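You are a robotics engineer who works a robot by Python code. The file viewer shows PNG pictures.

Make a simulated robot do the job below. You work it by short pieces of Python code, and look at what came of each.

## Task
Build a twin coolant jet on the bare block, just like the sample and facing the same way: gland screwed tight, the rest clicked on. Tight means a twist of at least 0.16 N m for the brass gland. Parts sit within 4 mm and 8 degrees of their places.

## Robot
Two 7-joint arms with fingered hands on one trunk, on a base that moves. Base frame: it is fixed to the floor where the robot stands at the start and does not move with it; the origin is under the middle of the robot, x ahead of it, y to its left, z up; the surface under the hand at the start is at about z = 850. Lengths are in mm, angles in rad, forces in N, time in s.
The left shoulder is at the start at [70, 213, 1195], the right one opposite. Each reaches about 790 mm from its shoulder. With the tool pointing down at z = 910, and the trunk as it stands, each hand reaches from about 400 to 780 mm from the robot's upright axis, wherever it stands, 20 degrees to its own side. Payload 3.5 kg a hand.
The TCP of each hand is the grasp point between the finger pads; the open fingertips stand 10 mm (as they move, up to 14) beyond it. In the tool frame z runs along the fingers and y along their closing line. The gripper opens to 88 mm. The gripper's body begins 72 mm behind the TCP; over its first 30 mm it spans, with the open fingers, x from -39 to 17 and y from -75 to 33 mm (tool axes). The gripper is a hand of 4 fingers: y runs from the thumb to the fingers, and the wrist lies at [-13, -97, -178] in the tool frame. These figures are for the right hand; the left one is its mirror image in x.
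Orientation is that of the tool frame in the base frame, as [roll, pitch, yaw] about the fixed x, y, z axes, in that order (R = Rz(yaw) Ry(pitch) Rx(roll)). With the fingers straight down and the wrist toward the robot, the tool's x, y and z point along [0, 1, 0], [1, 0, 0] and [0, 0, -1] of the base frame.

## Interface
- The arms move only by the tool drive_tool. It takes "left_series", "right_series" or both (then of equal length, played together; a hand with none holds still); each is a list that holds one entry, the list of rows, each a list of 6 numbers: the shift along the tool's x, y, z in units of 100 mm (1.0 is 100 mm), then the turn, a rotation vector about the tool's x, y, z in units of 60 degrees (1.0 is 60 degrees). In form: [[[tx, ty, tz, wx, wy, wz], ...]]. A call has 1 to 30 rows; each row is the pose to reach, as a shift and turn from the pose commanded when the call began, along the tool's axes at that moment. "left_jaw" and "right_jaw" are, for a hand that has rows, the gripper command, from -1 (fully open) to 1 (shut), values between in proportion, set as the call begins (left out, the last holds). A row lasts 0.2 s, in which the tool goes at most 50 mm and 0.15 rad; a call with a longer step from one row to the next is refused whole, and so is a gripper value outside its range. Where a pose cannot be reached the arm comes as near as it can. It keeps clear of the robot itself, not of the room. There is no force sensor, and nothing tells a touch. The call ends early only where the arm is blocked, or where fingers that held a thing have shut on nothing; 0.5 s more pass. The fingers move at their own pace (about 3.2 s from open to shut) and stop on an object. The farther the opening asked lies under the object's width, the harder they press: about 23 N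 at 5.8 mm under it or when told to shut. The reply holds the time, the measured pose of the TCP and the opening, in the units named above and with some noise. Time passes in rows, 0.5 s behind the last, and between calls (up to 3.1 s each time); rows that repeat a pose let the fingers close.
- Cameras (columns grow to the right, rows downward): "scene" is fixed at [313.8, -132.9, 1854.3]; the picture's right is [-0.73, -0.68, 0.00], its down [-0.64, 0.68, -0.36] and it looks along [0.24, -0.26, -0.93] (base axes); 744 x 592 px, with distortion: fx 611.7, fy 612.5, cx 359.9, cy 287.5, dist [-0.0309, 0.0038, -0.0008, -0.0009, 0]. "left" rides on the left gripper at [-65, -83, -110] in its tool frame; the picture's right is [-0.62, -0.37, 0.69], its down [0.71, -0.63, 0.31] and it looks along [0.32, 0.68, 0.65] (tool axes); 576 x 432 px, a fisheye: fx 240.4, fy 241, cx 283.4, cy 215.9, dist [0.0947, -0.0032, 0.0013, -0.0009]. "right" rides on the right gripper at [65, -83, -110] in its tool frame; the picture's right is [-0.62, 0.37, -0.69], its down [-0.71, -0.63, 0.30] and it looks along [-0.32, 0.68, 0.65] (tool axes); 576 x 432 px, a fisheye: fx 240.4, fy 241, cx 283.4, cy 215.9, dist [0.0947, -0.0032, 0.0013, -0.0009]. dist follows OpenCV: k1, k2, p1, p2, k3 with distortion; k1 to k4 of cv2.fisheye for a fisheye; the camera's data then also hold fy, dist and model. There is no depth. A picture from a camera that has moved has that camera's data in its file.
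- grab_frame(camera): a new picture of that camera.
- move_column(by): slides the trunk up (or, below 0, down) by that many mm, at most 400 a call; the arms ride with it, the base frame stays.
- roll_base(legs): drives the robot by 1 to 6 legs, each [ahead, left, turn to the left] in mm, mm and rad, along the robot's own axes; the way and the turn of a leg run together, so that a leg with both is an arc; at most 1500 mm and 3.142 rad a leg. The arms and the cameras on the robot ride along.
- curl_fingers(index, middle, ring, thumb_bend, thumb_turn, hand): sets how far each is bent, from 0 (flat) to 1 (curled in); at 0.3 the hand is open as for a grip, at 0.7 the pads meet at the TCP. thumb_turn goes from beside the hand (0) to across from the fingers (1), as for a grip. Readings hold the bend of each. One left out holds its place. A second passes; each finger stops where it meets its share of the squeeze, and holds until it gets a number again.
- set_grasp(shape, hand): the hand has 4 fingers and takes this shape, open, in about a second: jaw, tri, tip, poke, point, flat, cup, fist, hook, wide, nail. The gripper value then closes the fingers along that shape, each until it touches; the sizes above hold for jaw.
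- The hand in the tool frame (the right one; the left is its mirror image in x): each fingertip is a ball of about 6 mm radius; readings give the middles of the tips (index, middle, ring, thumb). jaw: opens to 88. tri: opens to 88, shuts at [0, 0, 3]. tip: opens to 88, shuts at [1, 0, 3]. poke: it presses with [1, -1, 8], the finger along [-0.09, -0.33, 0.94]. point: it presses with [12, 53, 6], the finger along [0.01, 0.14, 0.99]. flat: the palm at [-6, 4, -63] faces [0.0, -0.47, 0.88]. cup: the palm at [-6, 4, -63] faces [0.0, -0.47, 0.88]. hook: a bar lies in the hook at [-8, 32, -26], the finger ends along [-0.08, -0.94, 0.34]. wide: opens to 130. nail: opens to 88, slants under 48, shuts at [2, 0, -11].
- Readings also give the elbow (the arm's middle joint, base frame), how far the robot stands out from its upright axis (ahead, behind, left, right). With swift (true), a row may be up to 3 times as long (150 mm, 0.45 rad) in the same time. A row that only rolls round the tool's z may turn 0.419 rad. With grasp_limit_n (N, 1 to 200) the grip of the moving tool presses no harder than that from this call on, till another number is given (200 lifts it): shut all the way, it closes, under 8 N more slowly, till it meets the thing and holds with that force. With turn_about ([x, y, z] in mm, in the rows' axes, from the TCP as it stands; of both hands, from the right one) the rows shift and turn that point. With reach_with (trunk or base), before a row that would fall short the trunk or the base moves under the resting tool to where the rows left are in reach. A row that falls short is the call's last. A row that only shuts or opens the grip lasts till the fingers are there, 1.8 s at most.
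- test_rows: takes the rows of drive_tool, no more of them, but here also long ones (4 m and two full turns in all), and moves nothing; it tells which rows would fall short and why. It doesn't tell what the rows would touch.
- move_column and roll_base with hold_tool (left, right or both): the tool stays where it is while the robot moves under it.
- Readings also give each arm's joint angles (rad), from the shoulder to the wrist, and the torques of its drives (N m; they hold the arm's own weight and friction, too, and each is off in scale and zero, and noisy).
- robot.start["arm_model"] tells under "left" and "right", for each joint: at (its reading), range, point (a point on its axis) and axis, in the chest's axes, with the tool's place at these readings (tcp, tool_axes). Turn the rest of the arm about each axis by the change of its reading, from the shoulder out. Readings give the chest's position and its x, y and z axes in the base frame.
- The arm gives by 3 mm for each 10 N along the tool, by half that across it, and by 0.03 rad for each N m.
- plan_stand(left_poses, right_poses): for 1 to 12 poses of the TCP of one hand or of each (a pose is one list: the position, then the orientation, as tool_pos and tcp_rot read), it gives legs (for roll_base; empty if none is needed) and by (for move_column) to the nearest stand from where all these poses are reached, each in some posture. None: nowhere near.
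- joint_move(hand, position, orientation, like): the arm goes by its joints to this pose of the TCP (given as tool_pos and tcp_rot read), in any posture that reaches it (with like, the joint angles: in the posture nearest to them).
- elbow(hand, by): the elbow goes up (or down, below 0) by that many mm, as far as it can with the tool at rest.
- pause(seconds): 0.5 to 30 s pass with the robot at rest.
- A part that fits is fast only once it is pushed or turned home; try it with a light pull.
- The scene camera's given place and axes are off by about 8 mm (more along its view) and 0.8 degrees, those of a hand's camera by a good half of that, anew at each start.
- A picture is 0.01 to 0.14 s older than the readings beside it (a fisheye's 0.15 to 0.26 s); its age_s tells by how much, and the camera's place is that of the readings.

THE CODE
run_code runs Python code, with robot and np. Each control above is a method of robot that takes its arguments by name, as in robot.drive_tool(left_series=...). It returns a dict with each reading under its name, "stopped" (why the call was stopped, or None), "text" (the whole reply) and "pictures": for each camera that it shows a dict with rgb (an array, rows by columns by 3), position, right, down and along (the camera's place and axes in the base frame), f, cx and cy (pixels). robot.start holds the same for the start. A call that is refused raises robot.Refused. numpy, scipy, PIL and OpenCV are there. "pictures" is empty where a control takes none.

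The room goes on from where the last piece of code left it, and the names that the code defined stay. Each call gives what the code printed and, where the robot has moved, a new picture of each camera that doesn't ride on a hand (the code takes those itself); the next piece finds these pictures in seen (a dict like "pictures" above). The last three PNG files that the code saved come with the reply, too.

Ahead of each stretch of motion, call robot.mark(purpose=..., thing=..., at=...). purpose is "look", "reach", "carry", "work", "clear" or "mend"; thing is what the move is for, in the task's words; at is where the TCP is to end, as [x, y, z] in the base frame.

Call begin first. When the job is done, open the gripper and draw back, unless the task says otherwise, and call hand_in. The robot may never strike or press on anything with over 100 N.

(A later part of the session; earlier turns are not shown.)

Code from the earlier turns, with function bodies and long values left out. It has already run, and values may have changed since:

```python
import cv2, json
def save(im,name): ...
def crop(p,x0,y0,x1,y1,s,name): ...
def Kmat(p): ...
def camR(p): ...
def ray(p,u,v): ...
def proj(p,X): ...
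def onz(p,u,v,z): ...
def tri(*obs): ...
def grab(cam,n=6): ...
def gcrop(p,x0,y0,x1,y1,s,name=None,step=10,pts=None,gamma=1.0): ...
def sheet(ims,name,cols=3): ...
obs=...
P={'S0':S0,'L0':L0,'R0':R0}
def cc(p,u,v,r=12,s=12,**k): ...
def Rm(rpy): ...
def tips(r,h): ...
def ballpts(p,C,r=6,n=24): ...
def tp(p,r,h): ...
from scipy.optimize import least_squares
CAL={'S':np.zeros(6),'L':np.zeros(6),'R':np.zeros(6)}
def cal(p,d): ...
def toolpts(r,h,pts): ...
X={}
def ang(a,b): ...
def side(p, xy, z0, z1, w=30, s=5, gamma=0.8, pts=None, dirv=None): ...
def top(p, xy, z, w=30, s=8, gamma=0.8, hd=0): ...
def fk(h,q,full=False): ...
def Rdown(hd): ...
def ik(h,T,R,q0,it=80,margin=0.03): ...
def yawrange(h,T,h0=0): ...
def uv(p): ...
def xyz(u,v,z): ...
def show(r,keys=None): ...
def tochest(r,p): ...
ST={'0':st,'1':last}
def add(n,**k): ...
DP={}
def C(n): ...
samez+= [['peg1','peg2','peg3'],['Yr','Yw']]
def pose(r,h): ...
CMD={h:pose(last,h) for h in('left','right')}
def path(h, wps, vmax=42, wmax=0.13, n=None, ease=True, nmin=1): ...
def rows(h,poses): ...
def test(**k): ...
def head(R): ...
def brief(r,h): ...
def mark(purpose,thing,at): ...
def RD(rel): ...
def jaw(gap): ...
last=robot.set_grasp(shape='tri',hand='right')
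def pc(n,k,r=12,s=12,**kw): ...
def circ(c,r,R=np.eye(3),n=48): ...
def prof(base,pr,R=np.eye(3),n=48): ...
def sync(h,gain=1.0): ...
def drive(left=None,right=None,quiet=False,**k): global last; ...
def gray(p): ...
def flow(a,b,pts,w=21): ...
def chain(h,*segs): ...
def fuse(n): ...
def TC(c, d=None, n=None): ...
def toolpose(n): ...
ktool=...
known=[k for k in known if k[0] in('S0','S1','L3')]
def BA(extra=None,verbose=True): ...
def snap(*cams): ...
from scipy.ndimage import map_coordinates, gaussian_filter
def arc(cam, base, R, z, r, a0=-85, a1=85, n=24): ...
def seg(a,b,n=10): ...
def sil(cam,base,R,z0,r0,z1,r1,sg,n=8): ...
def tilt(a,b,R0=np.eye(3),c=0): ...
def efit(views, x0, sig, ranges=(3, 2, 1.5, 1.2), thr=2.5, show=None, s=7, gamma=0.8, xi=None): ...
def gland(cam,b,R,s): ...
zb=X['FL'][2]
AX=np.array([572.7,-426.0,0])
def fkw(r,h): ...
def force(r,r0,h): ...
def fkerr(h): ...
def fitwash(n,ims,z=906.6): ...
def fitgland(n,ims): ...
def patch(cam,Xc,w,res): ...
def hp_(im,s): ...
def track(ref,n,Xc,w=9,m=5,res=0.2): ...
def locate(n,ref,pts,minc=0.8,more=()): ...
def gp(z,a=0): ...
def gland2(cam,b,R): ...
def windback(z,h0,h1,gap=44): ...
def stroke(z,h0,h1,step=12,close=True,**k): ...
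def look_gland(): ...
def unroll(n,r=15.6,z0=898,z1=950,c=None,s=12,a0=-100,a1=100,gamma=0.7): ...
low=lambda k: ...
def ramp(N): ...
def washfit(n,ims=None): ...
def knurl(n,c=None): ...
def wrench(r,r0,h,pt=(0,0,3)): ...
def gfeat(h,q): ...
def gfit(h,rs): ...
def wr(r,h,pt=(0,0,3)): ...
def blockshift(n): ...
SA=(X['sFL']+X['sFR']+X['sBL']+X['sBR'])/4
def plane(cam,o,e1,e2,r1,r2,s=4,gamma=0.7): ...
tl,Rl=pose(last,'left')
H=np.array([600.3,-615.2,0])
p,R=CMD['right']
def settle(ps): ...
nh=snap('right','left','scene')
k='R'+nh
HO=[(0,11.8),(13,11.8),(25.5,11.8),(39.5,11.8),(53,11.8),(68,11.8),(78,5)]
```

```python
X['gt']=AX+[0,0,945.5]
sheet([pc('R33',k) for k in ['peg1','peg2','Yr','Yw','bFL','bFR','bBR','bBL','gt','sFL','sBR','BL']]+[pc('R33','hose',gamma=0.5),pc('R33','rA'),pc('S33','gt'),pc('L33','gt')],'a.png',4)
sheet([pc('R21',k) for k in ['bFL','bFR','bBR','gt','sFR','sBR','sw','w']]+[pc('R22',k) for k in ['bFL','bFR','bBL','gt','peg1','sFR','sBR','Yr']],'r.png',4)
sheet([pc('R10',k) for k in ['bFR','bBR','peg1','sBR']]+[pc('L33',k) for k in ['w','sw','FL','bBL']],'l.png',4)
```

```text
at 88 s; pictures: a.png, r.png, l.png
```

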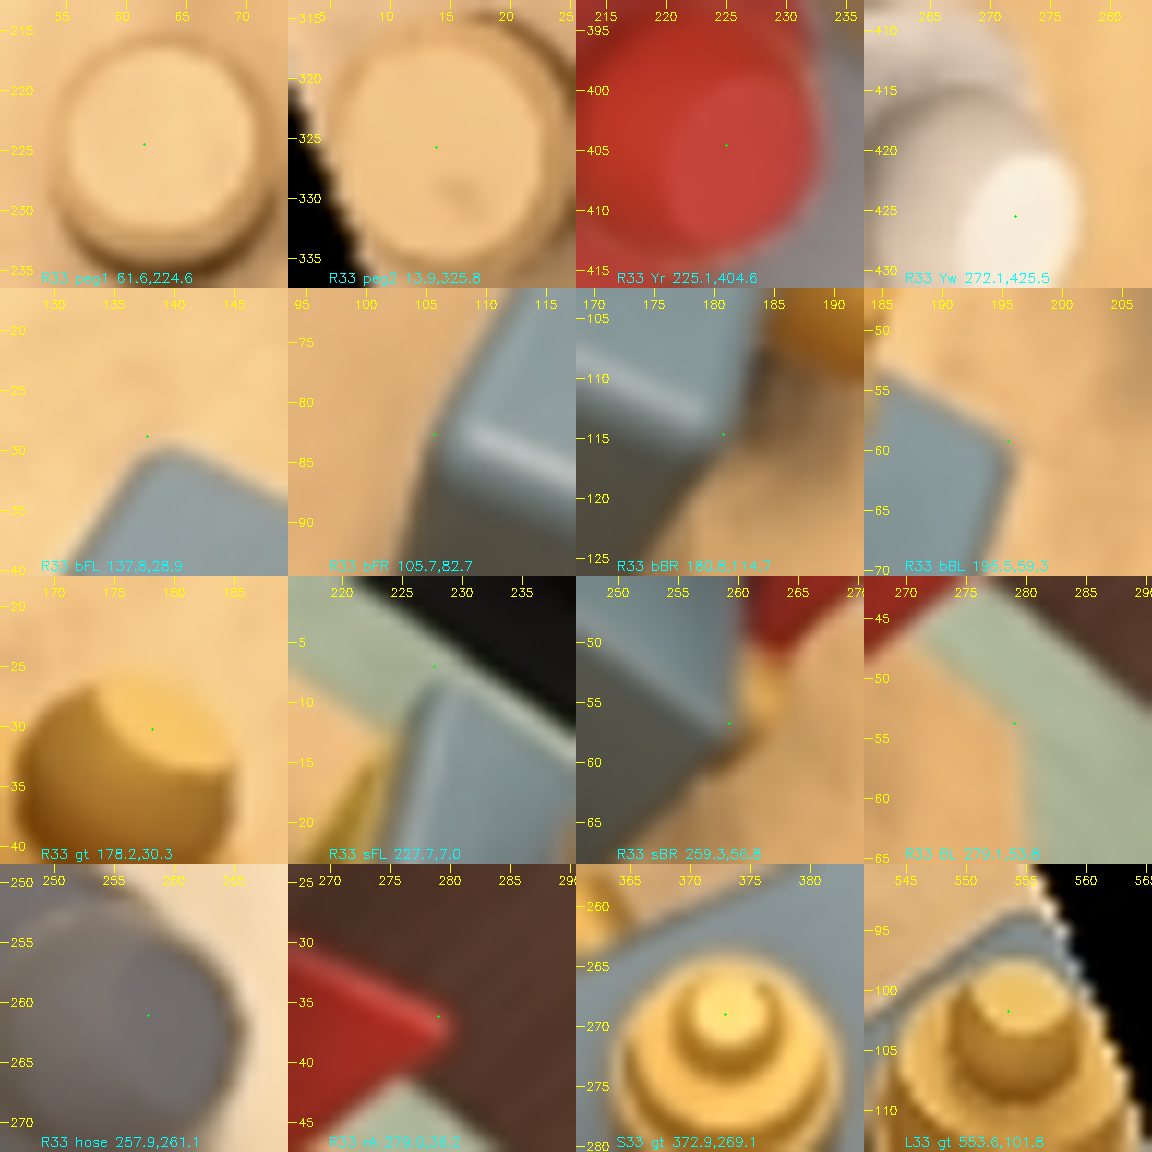

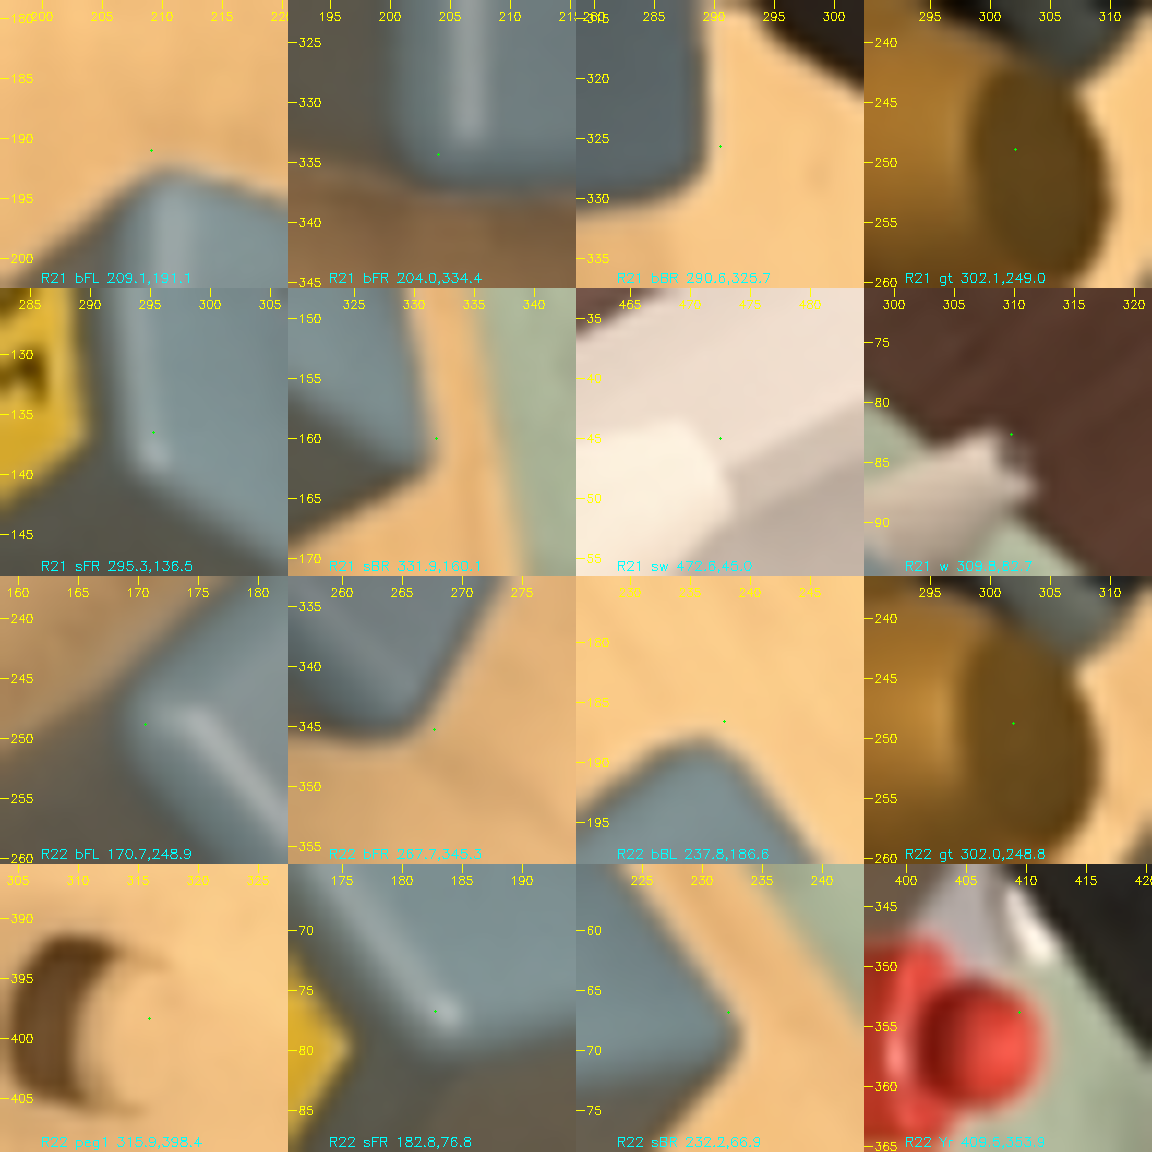

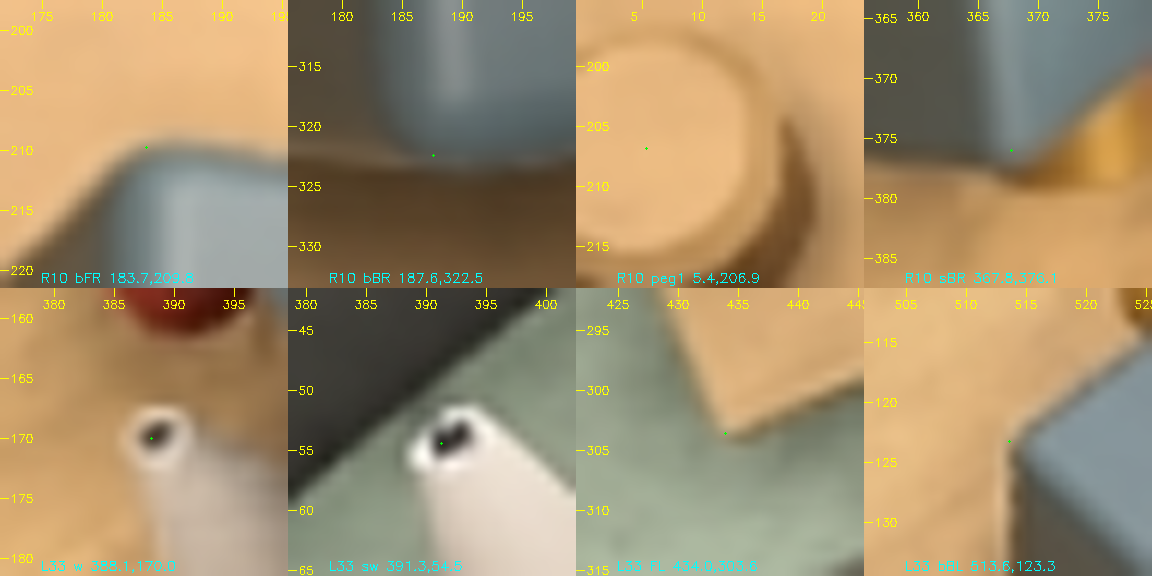

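```python
add('R33',peg1=(62.9,224.0),peg2=(14.4,326.2),Yr=(226.3,405.9),Yw=(272.6,426.7),bFL=(138.9,29.1),bFR=(106.3,83.8),bBR=(180.5,115.3),bBL=(196.3,60.0),gt=(179.2,29.7),sFL=(228.2,7.8),sBR=(259.4,57.5),BL=(279.2,54.8),hose=(260.1,262.0),rA=(280,37))
add('S0',gt=(372.9,268.8));add('L33',gt=(554.4,100.7),w=(388.7,169.7),sw=(391.8,54.1),FL=(434.3,303.8),bBL=(513.8,123.3))
add('R21',bFL=(209.5,192.3),bFR=(202.5,336.6),bBR=(289.5,329.3),gt=(304.1,251.3),sFR=(294.3,140),sBR=(331.7,162.5),sw=(471.7,47.4),w=(310.2,84.7))
add('R22',bFL=(170.3,248.3),bFR=(265.3,346.2),bBL=(236,187.3),gt=(303.0,250.2),peg1=(314.4,400),sFR=(182.7,79),sBR=(233.7,68.8),Yr=(408.9,356.8))
add('R10',bFR=(183,209.3),bBR=(186,322.6),peg1=(4.8,206.4),sBR=(367.8,377))
import inspect
LAG={'R1':3,'R3':3,'R4':1.5,'R6':3}
def BA(extra=None,verbose=True):
    names=list(obs);pics=sorted({n for o in obs.values() for n in o}|{k[0] for k in known},key=lambda n:int(n[1:]));hp=[n for n in pics if n[0]!='S']
    for k in names:
        if k not in X:
            o=obs[k];X[k]=tri(*[(C(c),*q) for c,q in o.items()])[0] if len(o)>1 else onz(C(list(o)[0]),*list(o.values())[0],885)
    idx={n:[i for i,k in enumerate(names) if n in obs[k]] for n in pics};UVs={n:np.array([obs[names[i]][n] for i in idx[n]]) for n in pics}
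    SG={n:np.array([np.hypot(0.35,(0.7 if names[i][1:] in('FL','FR','BL','BR') else 0.2)*P[n]['f']/np.linalg.norm(X[names[i]]-P[n]['position'])) for i in idx[n]]).reshape(-1,1) for n in pics}
    x0=np.concatenate([CAL['S'],CAL['L'],CAL['R']]+[DP.get(n,np.zeros(6)) for n in hp]+[X[k] for k in names]);m=18+6*len(hp)
    def f(x):
        c={'S':x[:6],'L':x[6:12],'R':x[12:18]};dp=dict(zip(hp,x[18:m].reshape(-1,6)));A=x[m:].reshape(-1,3);Y=dict(zip(names,A))
        Q={n:cal(P[n],c[n[0]]+dp.get(n,0)) for n in pics};T={k:TC(k,c[k]) for k in 'LR'}
        r=[c['S']/[5,5,9,.5,.5,.5],c['L']/[2.5,2.5,4.5,.3,.3,.3],c['R']/[2.5,2.5,4.5,.3,.3,.3]]+[dp[n]/[.8,.8,.8,.12,.12,.12]/LAG.get(n,1) for n in hp]
        for n in pics:
            if idx[n]: r.append(((proj(Q[n],A[idx[n]])-UVs[n])/SG[n]).ravel())
        for n,Pt,q,s in known: r.append((proj(Q[n],Pt)[0]-q)/s/2)
        for k,Pt,q in ktool: r.append((proj(T[k],Pt)[0]-q)/1.2)
        for g in samez:
            z=np.array([Y[k][2] for k in g]); r.append((z-z.mean())/0.3)
        r.append((Y['stud']-Y['wash'])[:2]/0.1);r.append((Y['stud']-Y['gt'])[:2]/0.2)
        if extra: r+=extra(Y)
        return np.concatenate(r)
    s=least_squares(f,x0,loss='soft_l1',f_scale=1.5,max_nfev=20);x=s.x
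    CAL['S'],CAL['L'],CAL['R']=x[:6],x[6:12],x[12:18];DP.update(dict(zip(hp,x[18:m].reshape(-1,6))))
    X.update(dict(zip(names,x[m:].reshape(-1,3))))
    sd=np.sqrt(np.diag(np.linalg.pinv(s.jac.T@s.jac)))
    if verbose:
        for i,k in enumerate(names):
            if verbose is True or k in verbose: print(k,X[k],sd[m+3*i:m+3*i+3],{n:round(float(np.linalg.norm(proj(C(n),X[k])[0]-q)),1) for n,q in obs[k].items()})
    print(CAL,s.cost);print({n:DP[n] for n in hp[-7:]})
BA(verbose=['gt','stud','wash','FL','tFL','sFL','w','peg1','hose','Yr','Yw','sw','rA','rB'])
zb=X['FL'][2];AX=X['gt']*[1,1,0]
def hose(cam,b,R,s,top=True):
    r,h1,h2,h3,h4,h5,h6=s
    o=[arc(cam,b,R,0,r,-85,85),sil(cam,b,R,0,r,12,r,1,5),sil(cam,b,R,0,r,12,r,-1,5)]
    for h in (h1,h2,h3,h4,h5): o+=[arc(cam,b,R,h,r,78,100,4),arc(cam,b,R,h,r,-100,-78,4)]
    if top: o+=[arc(cam,b,R,h5,r,100,125,5),arc(cam,b,R,h5,r,-125,-100,5),arc(cam,b,R,h6,5,140,220,6)]
    return o
ims=[]
x=efit([(C('R33'),lambda c,x:hose(c,[x[0],x[1],zb],np.eye(3),x[2:]),[])],[*X['hose'][:2],11.8,13,25.5,39.5,53,67.5,78],[2,2,1,.3,.3,.3,.3,1,1],show=ims,gamma=0.55,s=9)
HS=x[2:];H=np.array([x[0],x[1],0]);print(toolpose('R33')[0],CMD['right'][0])
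sheet(ims,'a.png',1)
```

```text
sw [ 709.75 -308.83 1087.65] [0.82 0.63 0.81] {'S0': 0.1, 'L0': 0.0, 'R0': 0.3, 'L3': 0.1, 'L33': 0.1, 'R21': 0.2}
w [ 741.84 -221.08  907.26] [0.97 0.67 1.01] {'S0': 0.2, 'L0': 0.2, 'R0': 0.4, 'R1': 0.1, 'R3': 0.1, 'L3': 0.0, 'L33': 0.2, 'R21': 0.3}
sFL [ 699.45 -234.66  899.8 ] [0.91 0.69 0.9 ] {'S0': 0.7, 'L0': 0.2, 'R0': 0.4, 'R1': 0.3, 'R3': 0.2, 'R6': 0.4, 'R4': 0.6, 'R33': 0.1}
rA [ 806.88 -251.72  907.34] [1.12 0.8  1.01] {'S0': 0.6, 'L0': 0.5, 'R3': 0.3, 'R4': 0.2, 'R33': 0.4}
rB [ 769.51 -257.72  907.4 ] [1.12 0.75 1.02] {'S0': 0.4, 'L0': 0.6, 'R3': 0.4, 'R4': 0.1}
stud [ 573.02 -426.85  917.14] [0.57 0.49 0.99] {'S0': 0.4, 'R0': 0.7, 'R1': 0.4, 'L3': 0.1, 'R6': 0.5}
FL [ 545.39 -111.72  860.48] [0.79 0.72 1.11] {'S0': 0.2, 'L0': 0.2, 'R0': 0.6, 'R3': 0.1, 'L3': 0.1, 'R4': 0.1, 'L33': 0.1}
tFL [553.14 -30.   848.71] [1.07 1.35 1.58] {'L0': 0.6, 'R0': 0.4, 'R3': 0.7, 'R4': 0.2}
hose [ 601.7  -617.07  938.65] [1.03 0.71 1.24] {'S0': 0.2, 'R0': 0.1, 'R1': 0.6, 'R33': 0.4}
peg1 [ 494.62 -558.4   868.8 ] [0.68 0.63 0.96] {'S0': 0.0, 'R0': 0.3, 'R1': 0.6, 'R6': 0.1, 'R33': 0.4, 'R22': 0.1, 'R10': 0.1}
wash [ 573.02 -426.9   905.87] [0.58 0.49 1.02] {'R1': 0.3, 'S0': 0.2, 'R0': 0.3, 'L3': 0.1, 'R6': 1.1}
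Yr [ 560.36 -705.02  909.17] [0.99 0.98 1.21] {'R1': 0.3, 'S0': 0.3, 'R33': 0.2, 'R22': 0.4}
Yw [ 588.88 -744.64  909.17] [1.16 1.19 1.25] {'R1': 0.3, 'S0': 0.5, 'R33': 0.2}
gt [ 573.01 -426.83  946.35] [0.57 0.48 0.81] {'R33': 0.5, 'S0': 0.3, 'L33': 0.0, 'R21': 0.3, 'R22': 0.0}
{'S': array([-9.02, -0.83, -5.88,  0.49, -0.09,  0.04]), 'L': array([ 0.27, -0.96,  8.2 , -0.36, -0.1 , -0.11]), 'R': array([ 0.32,  1.25,  5.68, -0.21,  0.27, -0.11])} 61.653269991399334
{'R4': array([-0.34,  0.43,  0.41, -0.12,  0.03, -0.04]), 'R6': array([-1.01,  0.14,  0.89, -0.27,  0.07,  0.08]), 'R10': array([ 0.63,  0.06,  0.54, -0.02,  0.06,  0.02]), 'R21': array([ 0.05, -0.44, -0.06,  0.15,  0.02,  0.01]), 'R22': array([ 0.57, -0.38,  0.12,  0.2 ,  0.  , -0.23]), 'R33': array([-0.5 ,  0.35, -0.12, -0.06, -0.03,  0.08]), 'L33': array([-0.05,  0.07,  0.19, -0.  , -0.02, -0.01])}
fit [ 602.04 -617.12   12.39   13.04   25.48   39.5    52.99   67.51   78.43] 
 sd [0.15 0.05 0.06 0.3  0.3  0.29 0.29 0.38 0.28] rms px 0.15 n 90
[ 598.32 -617.16  954.97] [ 600.3 -615.2  958. ]
at 88 s; pictures: a.png
```

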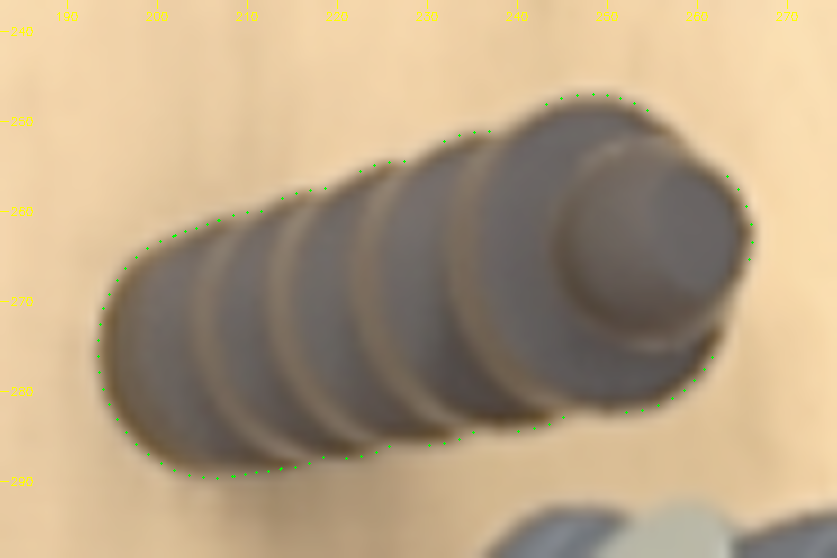

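```python
for k in ('R21','R22','R10'): t,R=toolpose(k);print(k,R.T@(X['gt']-t))
CMD['right']=toolpose('R33')
HG=H+[0,0,882.5]-RD(55)@[0.5,0,0]
drive(right=settle(path('right',[(HG+[0,0,58]-RD(55)@[1.5,0,0],RD(55)),(HG+[0,0,15]-RD(55)@[1.5,0,0],RD(55)),(HG,RD(55))],vmax=17)),right_jaw=jaw(38))
n=snap('right');k='R'+n
locate(k,'R33',['peg1','bFR','bBR','bFL',low('bFR'),low('bBR')],0.6)
print(toolpose(k)[0]-CMD['right'][0],wr(last,'right'))
HO=[(0,12.3),(13,12.3),(25.5,12.3),(39.5,12.3),(53,12.3),(68,12.3),(78,5)]
gcrop(P[k],205,190,365,330,7,'r.png',gamma=0.55,pts=proj(C(k),prof(H+[0,0,zb],HO,n=24)))
```

```text
R21 [ -0.3   -0.54 -24.99]
R22 [  0.57  -0.54 -25.09]
R10 [  2.31   0.24 -18.07]
right t 90.0 pos [ 604.1 -616.1  884.6] err [1.77 1.42 2.1 ] rot err [ 0.01 -0.11  0.11] hd 36.1 gap 38.0 
  tips [[7.4, 25.0, 3.8], [-6.9, 25.3, 3.2], [-21.1, -5.6, -47.1], [0.2, -24.8, 2.1]] bend [0.53, 0.53, 0.95, 0.52, 1.0] 
  q [1.948, 0.511, 0.243, 1.339, -0.25, -0.442, -1.258] tau [15.36, -2.16, 2.46, -2.41, -0.71, 0.18, 0.05] chest z 1194.7
   {"right joints allow a turn about the tool's z of": [2.618, -1.047]}
snap 34
R34 ncc [np.float64(0.9), np.float64(0.94), np.float64(0.59), np.float64(0.0), np.float64(0.91), np.float64(0.92)] DP [ 0.23 -0.88  0.5  -0.34 -0.01  0.06] sd [0.44 0.4  0.34 0.14 0.11 0.13] res [0.12 0.52 0.4  0.34] tool [ 603.83 -616.2   884.64]
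[1.5  1.32 2.14] [ 0.18  0.13 -0.68 -0.   -0.01 -0.03]
at 90 s; pictures: scene, r.png
```

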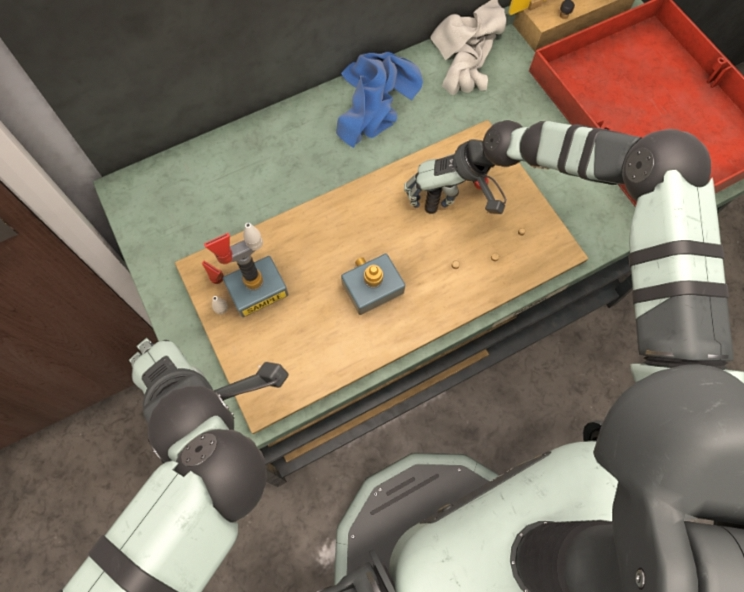

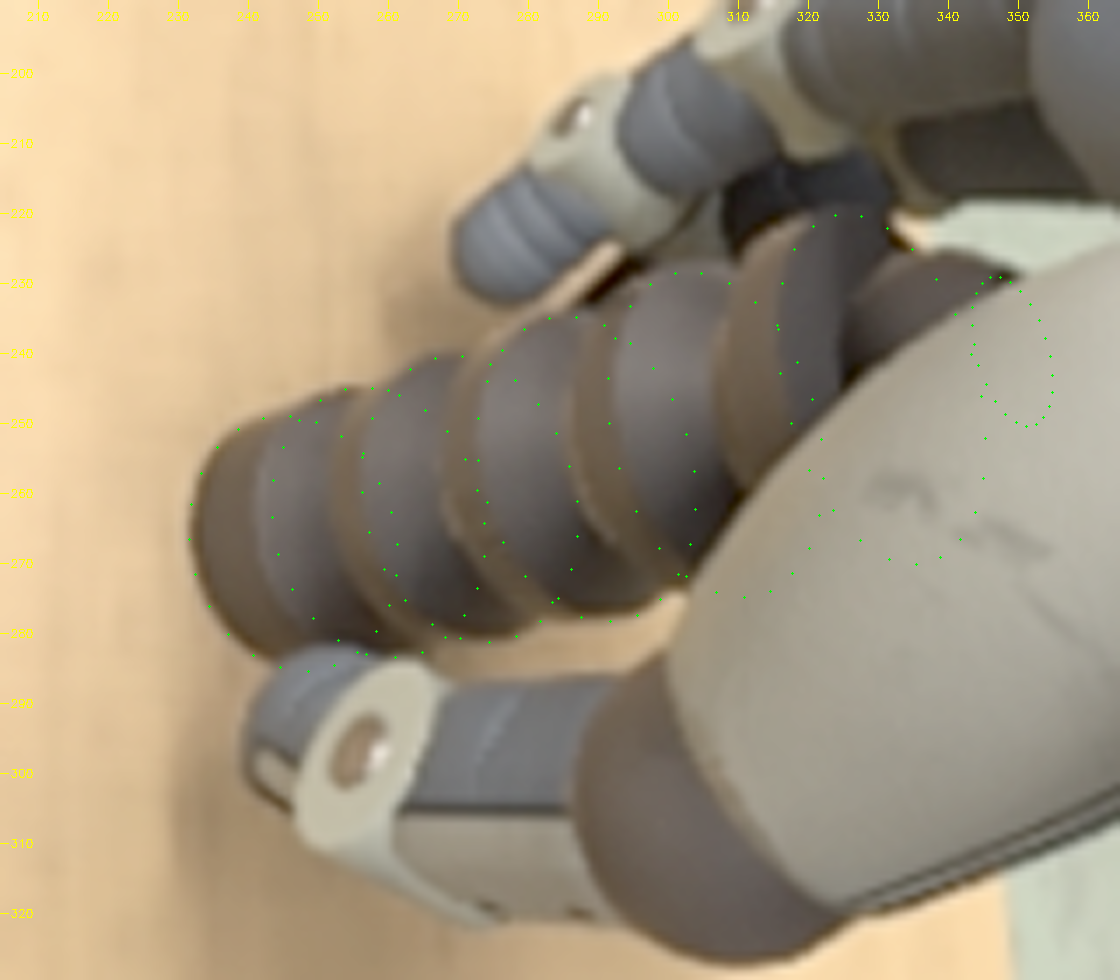

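```python
THEN=[(286,300),(290,286),(298,279),(303,266),(315,250),(332,236),(350,225),(372,219),(400,215),(460,215),(460,340),(286,340)]
def thumbmask(r,h='right'):
    c=h[0].upper();t=np.array(r[h+'_fingertips'][3]);cam=TC(c)
    pts=np.vstack([ballpts(cam,t+[0,-1,1.5],8),ballpts(cam,t+[3,-7,-13],10),ballpts(cam,np.array([0,-32,-42.]),10)])
    return cv2.convexHull(pts.astype(np.float32))[:,0].tolist()
def hose(cam,b,R,s):
    r,h1,h2,h3,h4,h5=s
    o=[arc(cam,b,R,0,r,-85,85),sil(cam,b,R,0,r,12,r,1,5),sil(cam,b,R,0,r,12,r,-1,5)]
    for h in (h1,h2,h3,h4,h5): o+=[arc(cam,b,R,h,r,-95,95,20)]
    return o
ims=[]
x=efit([(C('R34'),lambda c,x:hose(c,[x[0],x[1],zb],np.eye(3),x[2:]),[THEN,thumbmask(ST['34'])])],[*H[:2],12.3,11,25.5,39.5,53.5,67.5],[2,2,1,2,2,2,2,2],show=ims,gamma=0.55,s=7,thr=1.5)
HS=x[2:];H=np.array([x[0],x[1],0])
CMD['right']=toolpose('R34');HG=H+[0,0,882.0]-RD(55)@[0.2,-0.4,0]
drive(right=[(HG,RD(55))]*2,right_jaw=1.0)
if last['right_finger_gap']>24: drive(right=[(HG,RD(55))],right_jaw=1.0)
n=snap('right');k='R'+n
locate(k,'R34',['peg1','bFR','bBR','bFL',low('bFR'),low('bBR')],0.6)
def fitheld(k,model,base,Rp,hg,masks,ims,sig=(1,1,1,3,3),**kw):
    rv=np.degrees(np.cross([0,0,1],Rp[:,2]));mid=base+hg*Rp[:,2]
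    y=efit([(C(k),lambda c,x:model(c,x[:3]-hg*tilt(*x[3:5])[:,2],tilt(*x[3:5])),masks)],[*mid,*rv[:2]],sig,show=ims,**kw)
    Rp=tilt(*y[3:5]);b=y[:3]-hg*Rp[:,2];t,R=toolpose(k);print('base',b,'tilt',y[3:5],'in tool',R.T@(b-t),'grip in tool',R.T@(y[:3]-t));return b,Rp,R.T@(b-t),R.T@Rp
hm=lambda c,b,R:hose(c,b,R,HS)
b,Rp,bT,RT=fitheld(k,hm,H+[0,0,zb],np.eye(3),19,[THEN,thumbmask(last)],ims,gamma=0.55,thr=1.5,ranges=(4,3,2,1.5,1.2))
sheet(ims,'a.png',1)
```

```text
fit [ 602.44 -616.93   12.66   10.4    25.33   39.68   53.79   68.02] 
 sd [0.23 0.15 0.18 0.28 0.32 0.22 0.19 0.18] rms px 0.29 n 89
right t 90.9 pos [ 602.  -615.1  882.4] err [-0.88  1.76  0.4 ] rot err [-0.03 -0.06 -0.01] hd 36.0 gap 22.5 
  tips [[7.4, 14.8, 2.8], [-6.4, 15.7, 2.5], [-21.1, -5.6, -47.1], [0.4, -18.4, 2.0]] bend [0.62, 0.62, 0.95, 0.57, 1.0] 
  q [1.943, 0.513, 0.241, 1.337, -0.251, -0.44, -1.262] tau [15.79, -1.45, 2.43, -2.6, -0.81, 0.1, 0.06] chest z 1194.7
   {"right joints allow a turn about the tool's z of": [2.618, -1.047]}
snap 35
R35 ncc [np.float64(0.99), np.float64(0.85), np.float64(0.97), np.float64(0.99), np.float64(0.95), np.float64(0.95)] DP [ 0.51  0.14  0.49 -0.11  0.   -0.  ] sd [0.41 0.32 0.29 0.1  0.11 0.1 ] res [0.24 0.36 0.54 4.11 0.19 0.36] tool [ 602.71 -616.24  881.7 ]
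fit [ 602.26 -616.69  879.85   -0.38    0.08] 
 sd [0.52 0.08 0.66 0.18 0.42] rms px 0.34 n 80
base [ 602.23 -616.81  860.86] tilt [-0.38  0.08] in tool [-0.16 -0.69 20.84] grip in tool [-0.1  -0.62  1.84]
at 91 s; pictures: scene, a.png
```

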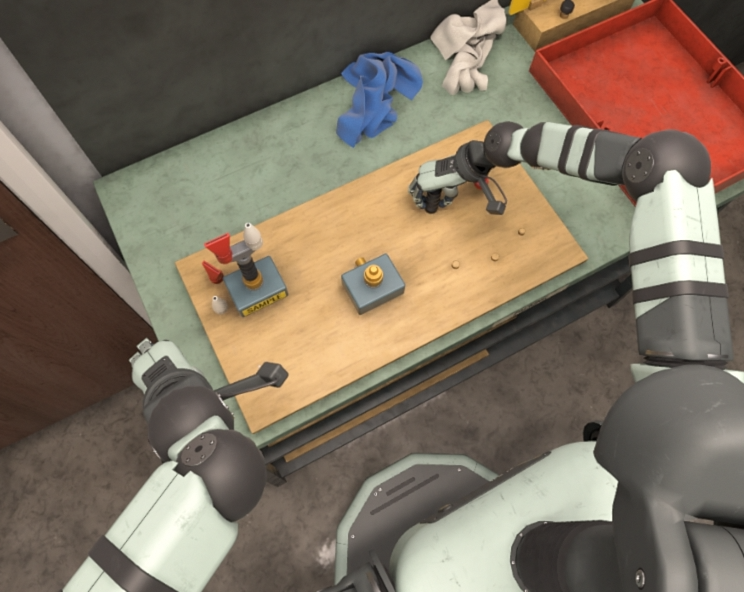

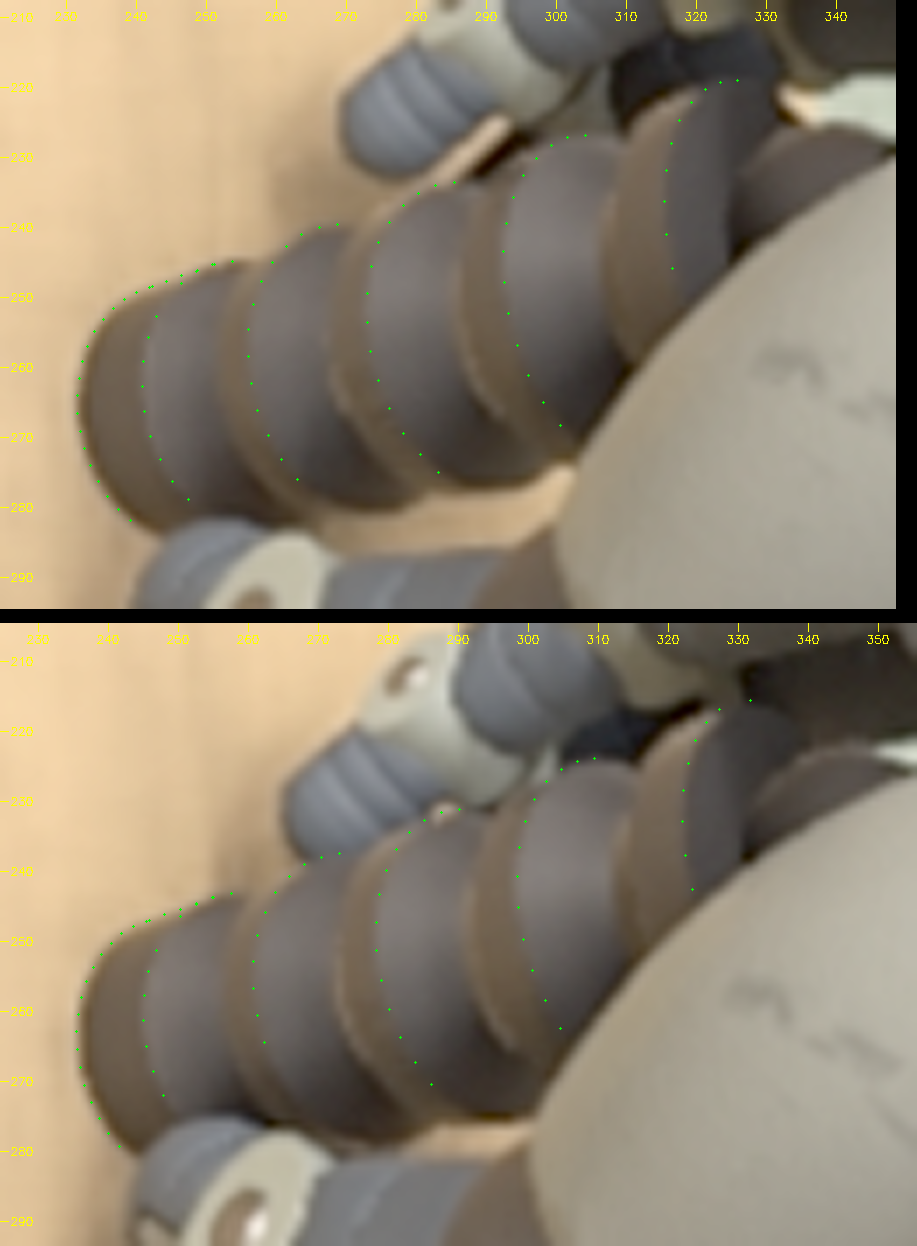

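```python
n=snap('right');k='R'+n
locate(k,'R35',['peg1','bFR','bBR',low('bFR'),low('bBR')],0.6)
ims=[]
TM=[(240,290),(243,274),(252,268),(268,263),(280,268),(302,270),(302,320),(240,320)]
b,Rp,bT,RT=fitheld(k,hm,H+[0,0,zb],np.eye(3),19,[THEN,TM],ims,gamma=0.55,thr=1.5,ranges=(4,3,2,1.5,1.2))
sheet(ims,'a.png',1)
```

```text
snap 36
R36 ncc [np.float64(1.0), np.float64(1.0), np.float64(1.0), np.float64(1.0), np.float64(1.0)] DP [ 0.44  0.25  0.63 -0.05  0.01  0.01] sd [0.35 0.27 0.25 0.08 0.1  0.1 ] res [0.02 0.11 0.05 0.06 0.04] tool [ 602.8  -616.17  881.56]
fit [ 602.4  -616.6   879.69   -0.39    0.13] 
 sd [0.51 0.08 0.65 0.18 0.42] rms px 0.34 n 78
base [ 602.36 -616.73  860.69] tilt [-0.39  0.13] in tool [-0.18 -0.68 20.87] grip in tool [-0.11 -0.58  1.88]
at 91 s; pictures: a.png
```

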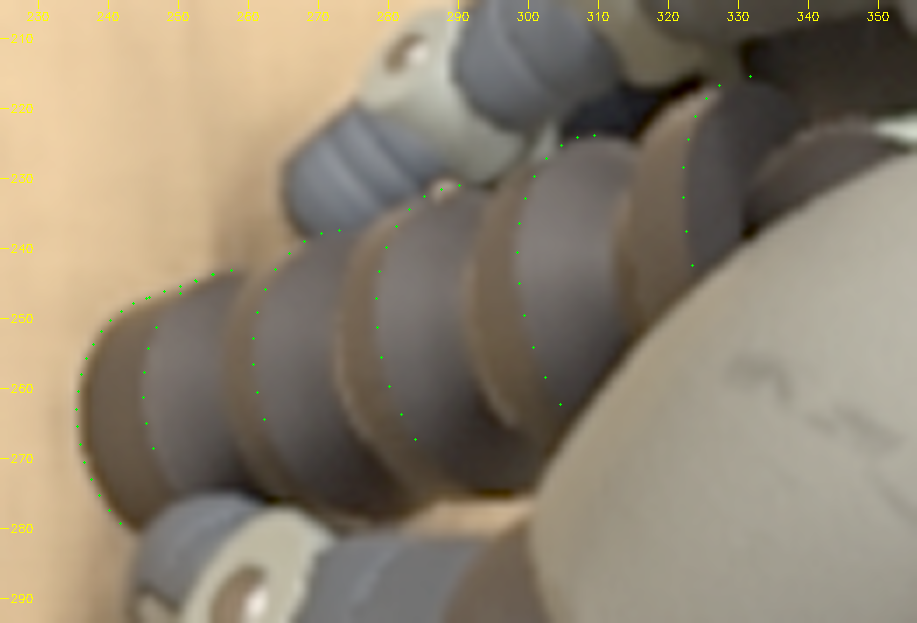

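```python
drive(right=[CMD['right']]*3,right_jaw=1.0)
n=snap('right');k='R'+n;DP[k]=DP['R36'].copy()
ims=[];TM=[(240,290),(243,270),(252,263),(268,258),(282,264),(304,264),(304,320),(240,320)]
locate(k,'R35',['peg1','bFR','bBR',low('bFR'),low('bBR')],0.6)
b,Rp,bT,RT=fitheld(k,hm,H+[0,0,zb],np.eye(3),19,[THEN,TM],ims,gamma=0.55,thr=1.5,ranges=(4,3,2,1.5,1.2))
sheet(ims,'a.png',1);print(wr(last,'right'))
```

```text
right t 92.0 pos [ 602.  -615.3  882.7] err [-0.88  1.56  0.7 ] rot err [-0.03 -0.06 -0.01] hd 36.0 gap 13.4 
  tips [[9.1, 10.6, 2.8], [-5.6, 11.9, 3.7], [-21.2, -5.6, -53.1], [-0.2, -16.3, 1.2]] bend [0.65, 0.64, 0.99, 0.6, 1.0] 
  q [1.944, 0.513, 0.241, 1.337, -0.251, -0.44, -1.262] tau [15.66, -2.2, 2.35, -2.48, -0.8, 0.06, 0.07] chest z 1194.7
   {"right joints allow a turn about the tool's z of": [2.618, -1.047]}
snap 37
R37 ncc [np.float64(1.0), np.float64(0.99), np.float64(1.0), np.float64(0.99), np.float64(0.99)] DP [ 0.31  0.09  0.61 -0.07  0.05  0.02] sd [0.36 0.28 0.26 0.08 0.11 0.1 ] res [0.04 0.01 0.06 0.03 0.18] tool [ 602.78 -616.23  881.84]
fit [ 601.86 -616.57  879.61    1.38   -2.48] 
 sd [0.57 0.08 0.7  0.15 0.45] rms px 0.44 n 75
base [ 602.68 -616.11  860.63] tilt [ 1.38 -2.48] in tool [ 0.17 -0.01 21.21] grip in tool [ 0.27 -0.94  2.23]
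[-0.69  0.11  0.63  0.   -0.01 -0.02]
at 92 s; pictures: scene, a.png
```

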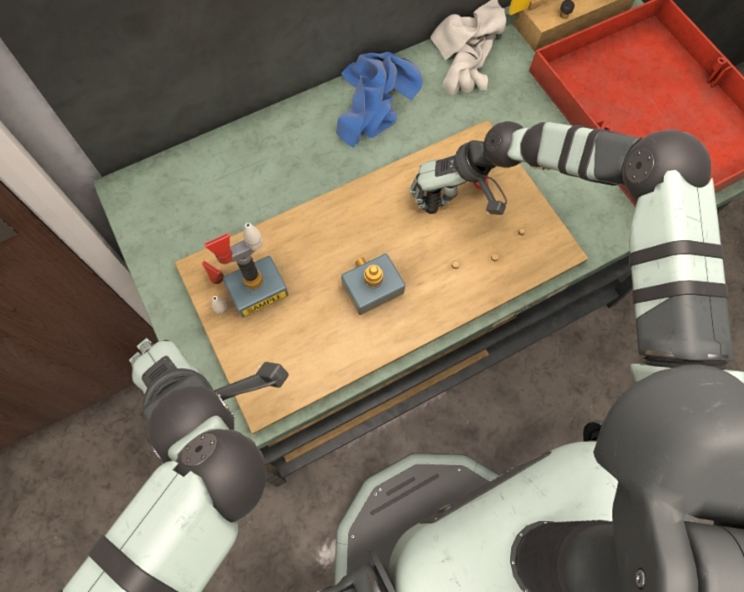

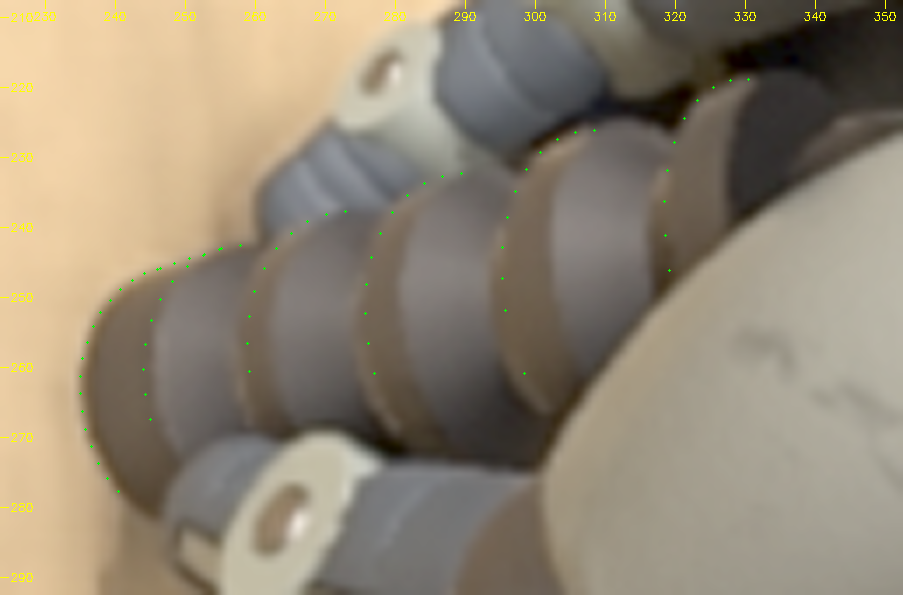

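```python
def hose_init(k,base):
    cam=C(k);im=cam['rgb'].astype(float);f=gaussian_filter((im[...,2]-im[...,0])/(im.sum(2)+30),0.7);best=[]
    for a in np.arange(-14,14.1,1):
        for b_ in np.arange(-14,14.1,1):
          for dz in(-1.5,0,1.5):
            R=tilt(a,b_);bb=base+[0,0,19+dz]-19*R[:,2]
            W=np.vstack([arc(cam,bb,R,h,HS[0],-70,15,8)[0] for h in HS[1:]]);q0=proj(cam,W-R[:,2]*1);q1=proj(cam,W+R[:,2]*1)
            best.append(((map_coordinates(f,q1.T[::-1],order=1)-map_coordinates(f,q0.T[::-1],order=1)).sum(),a,b_,dz))
    s,a,b_,dz=max(best);R=tilt(a,b_);print('init',s,a,b_,dz);return base+[0,0,19+dz]-19*R[:,2],R
ims=[]
b,Rp,bT,RT=fitheld('R37',hm,*hose_init('R37',H+[0,0,zb]),19,[THEN,TM],ims,gamma=0.55,thr=1.5,ranges=(2,1.5,1.2))
mark('carry','black hose',AX+[0,0,956])
p,R=CMD['right']
drive(right=settle(path('right',[(p+[0,0,14],R),(p+[-2,20,70],R),((p+AX)/2*[1,1,0]+[0,0,988],R),(AX+[0,0,990],R)],vmax=30)))
n=snap('right','left','scene');k='R'+n
t,R=toolpose(k)
b,Rp,bT,RT=fitheld(k,hm,*hose_init(k,t+R@[-0.1,-0.6,21]),19,[THEN,TM],ims,gamma=0.55,thr=1.5,ranges=(2,1.5,1.2))
sheet(ims,'a.png',1)
gcrop(P[k],170,195,365,335,6,'r.png',gamma=0.6)
gcrop(P['L'+n],490,20,576,160,7,'l.png',gamma=0.6,pts=proj(C('L'+n),prof(b,HO,Rp,16)))
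```

```text
init 2.2282026584949124 1.0 4.0 0
fit [ 602.38 -616.62  880.24    1.24    2.54] 
 sd [0.51 0.08 0.63 0.15 0.46] rms px 0.27 n 73
base [ 601.53 -616.21  861.27] tilt [1.24 2.54] in tool [ 0.77 -0.99 20.57] grip in tool [-0.08 -0.55  1.6 ]
right t 94.6 pos [ 572.5 -426.7  991.1] err [-0.51  0.13  1.1 ] rot err [-0.03 -0.06 -0.01] hd 36.0 gap 12.8 
  tips [[5.4, 12.0, 2.8], [-6.3, 10.4, 3.0], [-22.3, -4.2, -55.3], [0.6, -17.0, 2.5]] bend [0.64, 0.65, 1.0, 0.6, 1.0] 
  q [2.374, 0.304, 0.41, 1.946, -0.019, -0.106, -0.948] tau [13.19, -0.03, 2.48, -2.69, -0.84, 0.17, 0.0] chest z 1193.7
   {"right joints allow a turn about the tool's z of": [1.745, -2.967]}
snap 38
init 1.5615947963212393 1.0 3.0 0
fit [ 571.63 -427.17  988.67    1.25    3.01] 
 sd [0.46 0.08 0.58 0.15 0.41] rms px 0.22 n 75
base [ 570.63 -426.75  969.7 ] tilt [1.25 3.01] in tool [ 1.45 -0.96 20.59] grip in tool [ 0.52 -0.41  1.62]
at 95 s; pictures: scene, a.png, r.png, l.png
```

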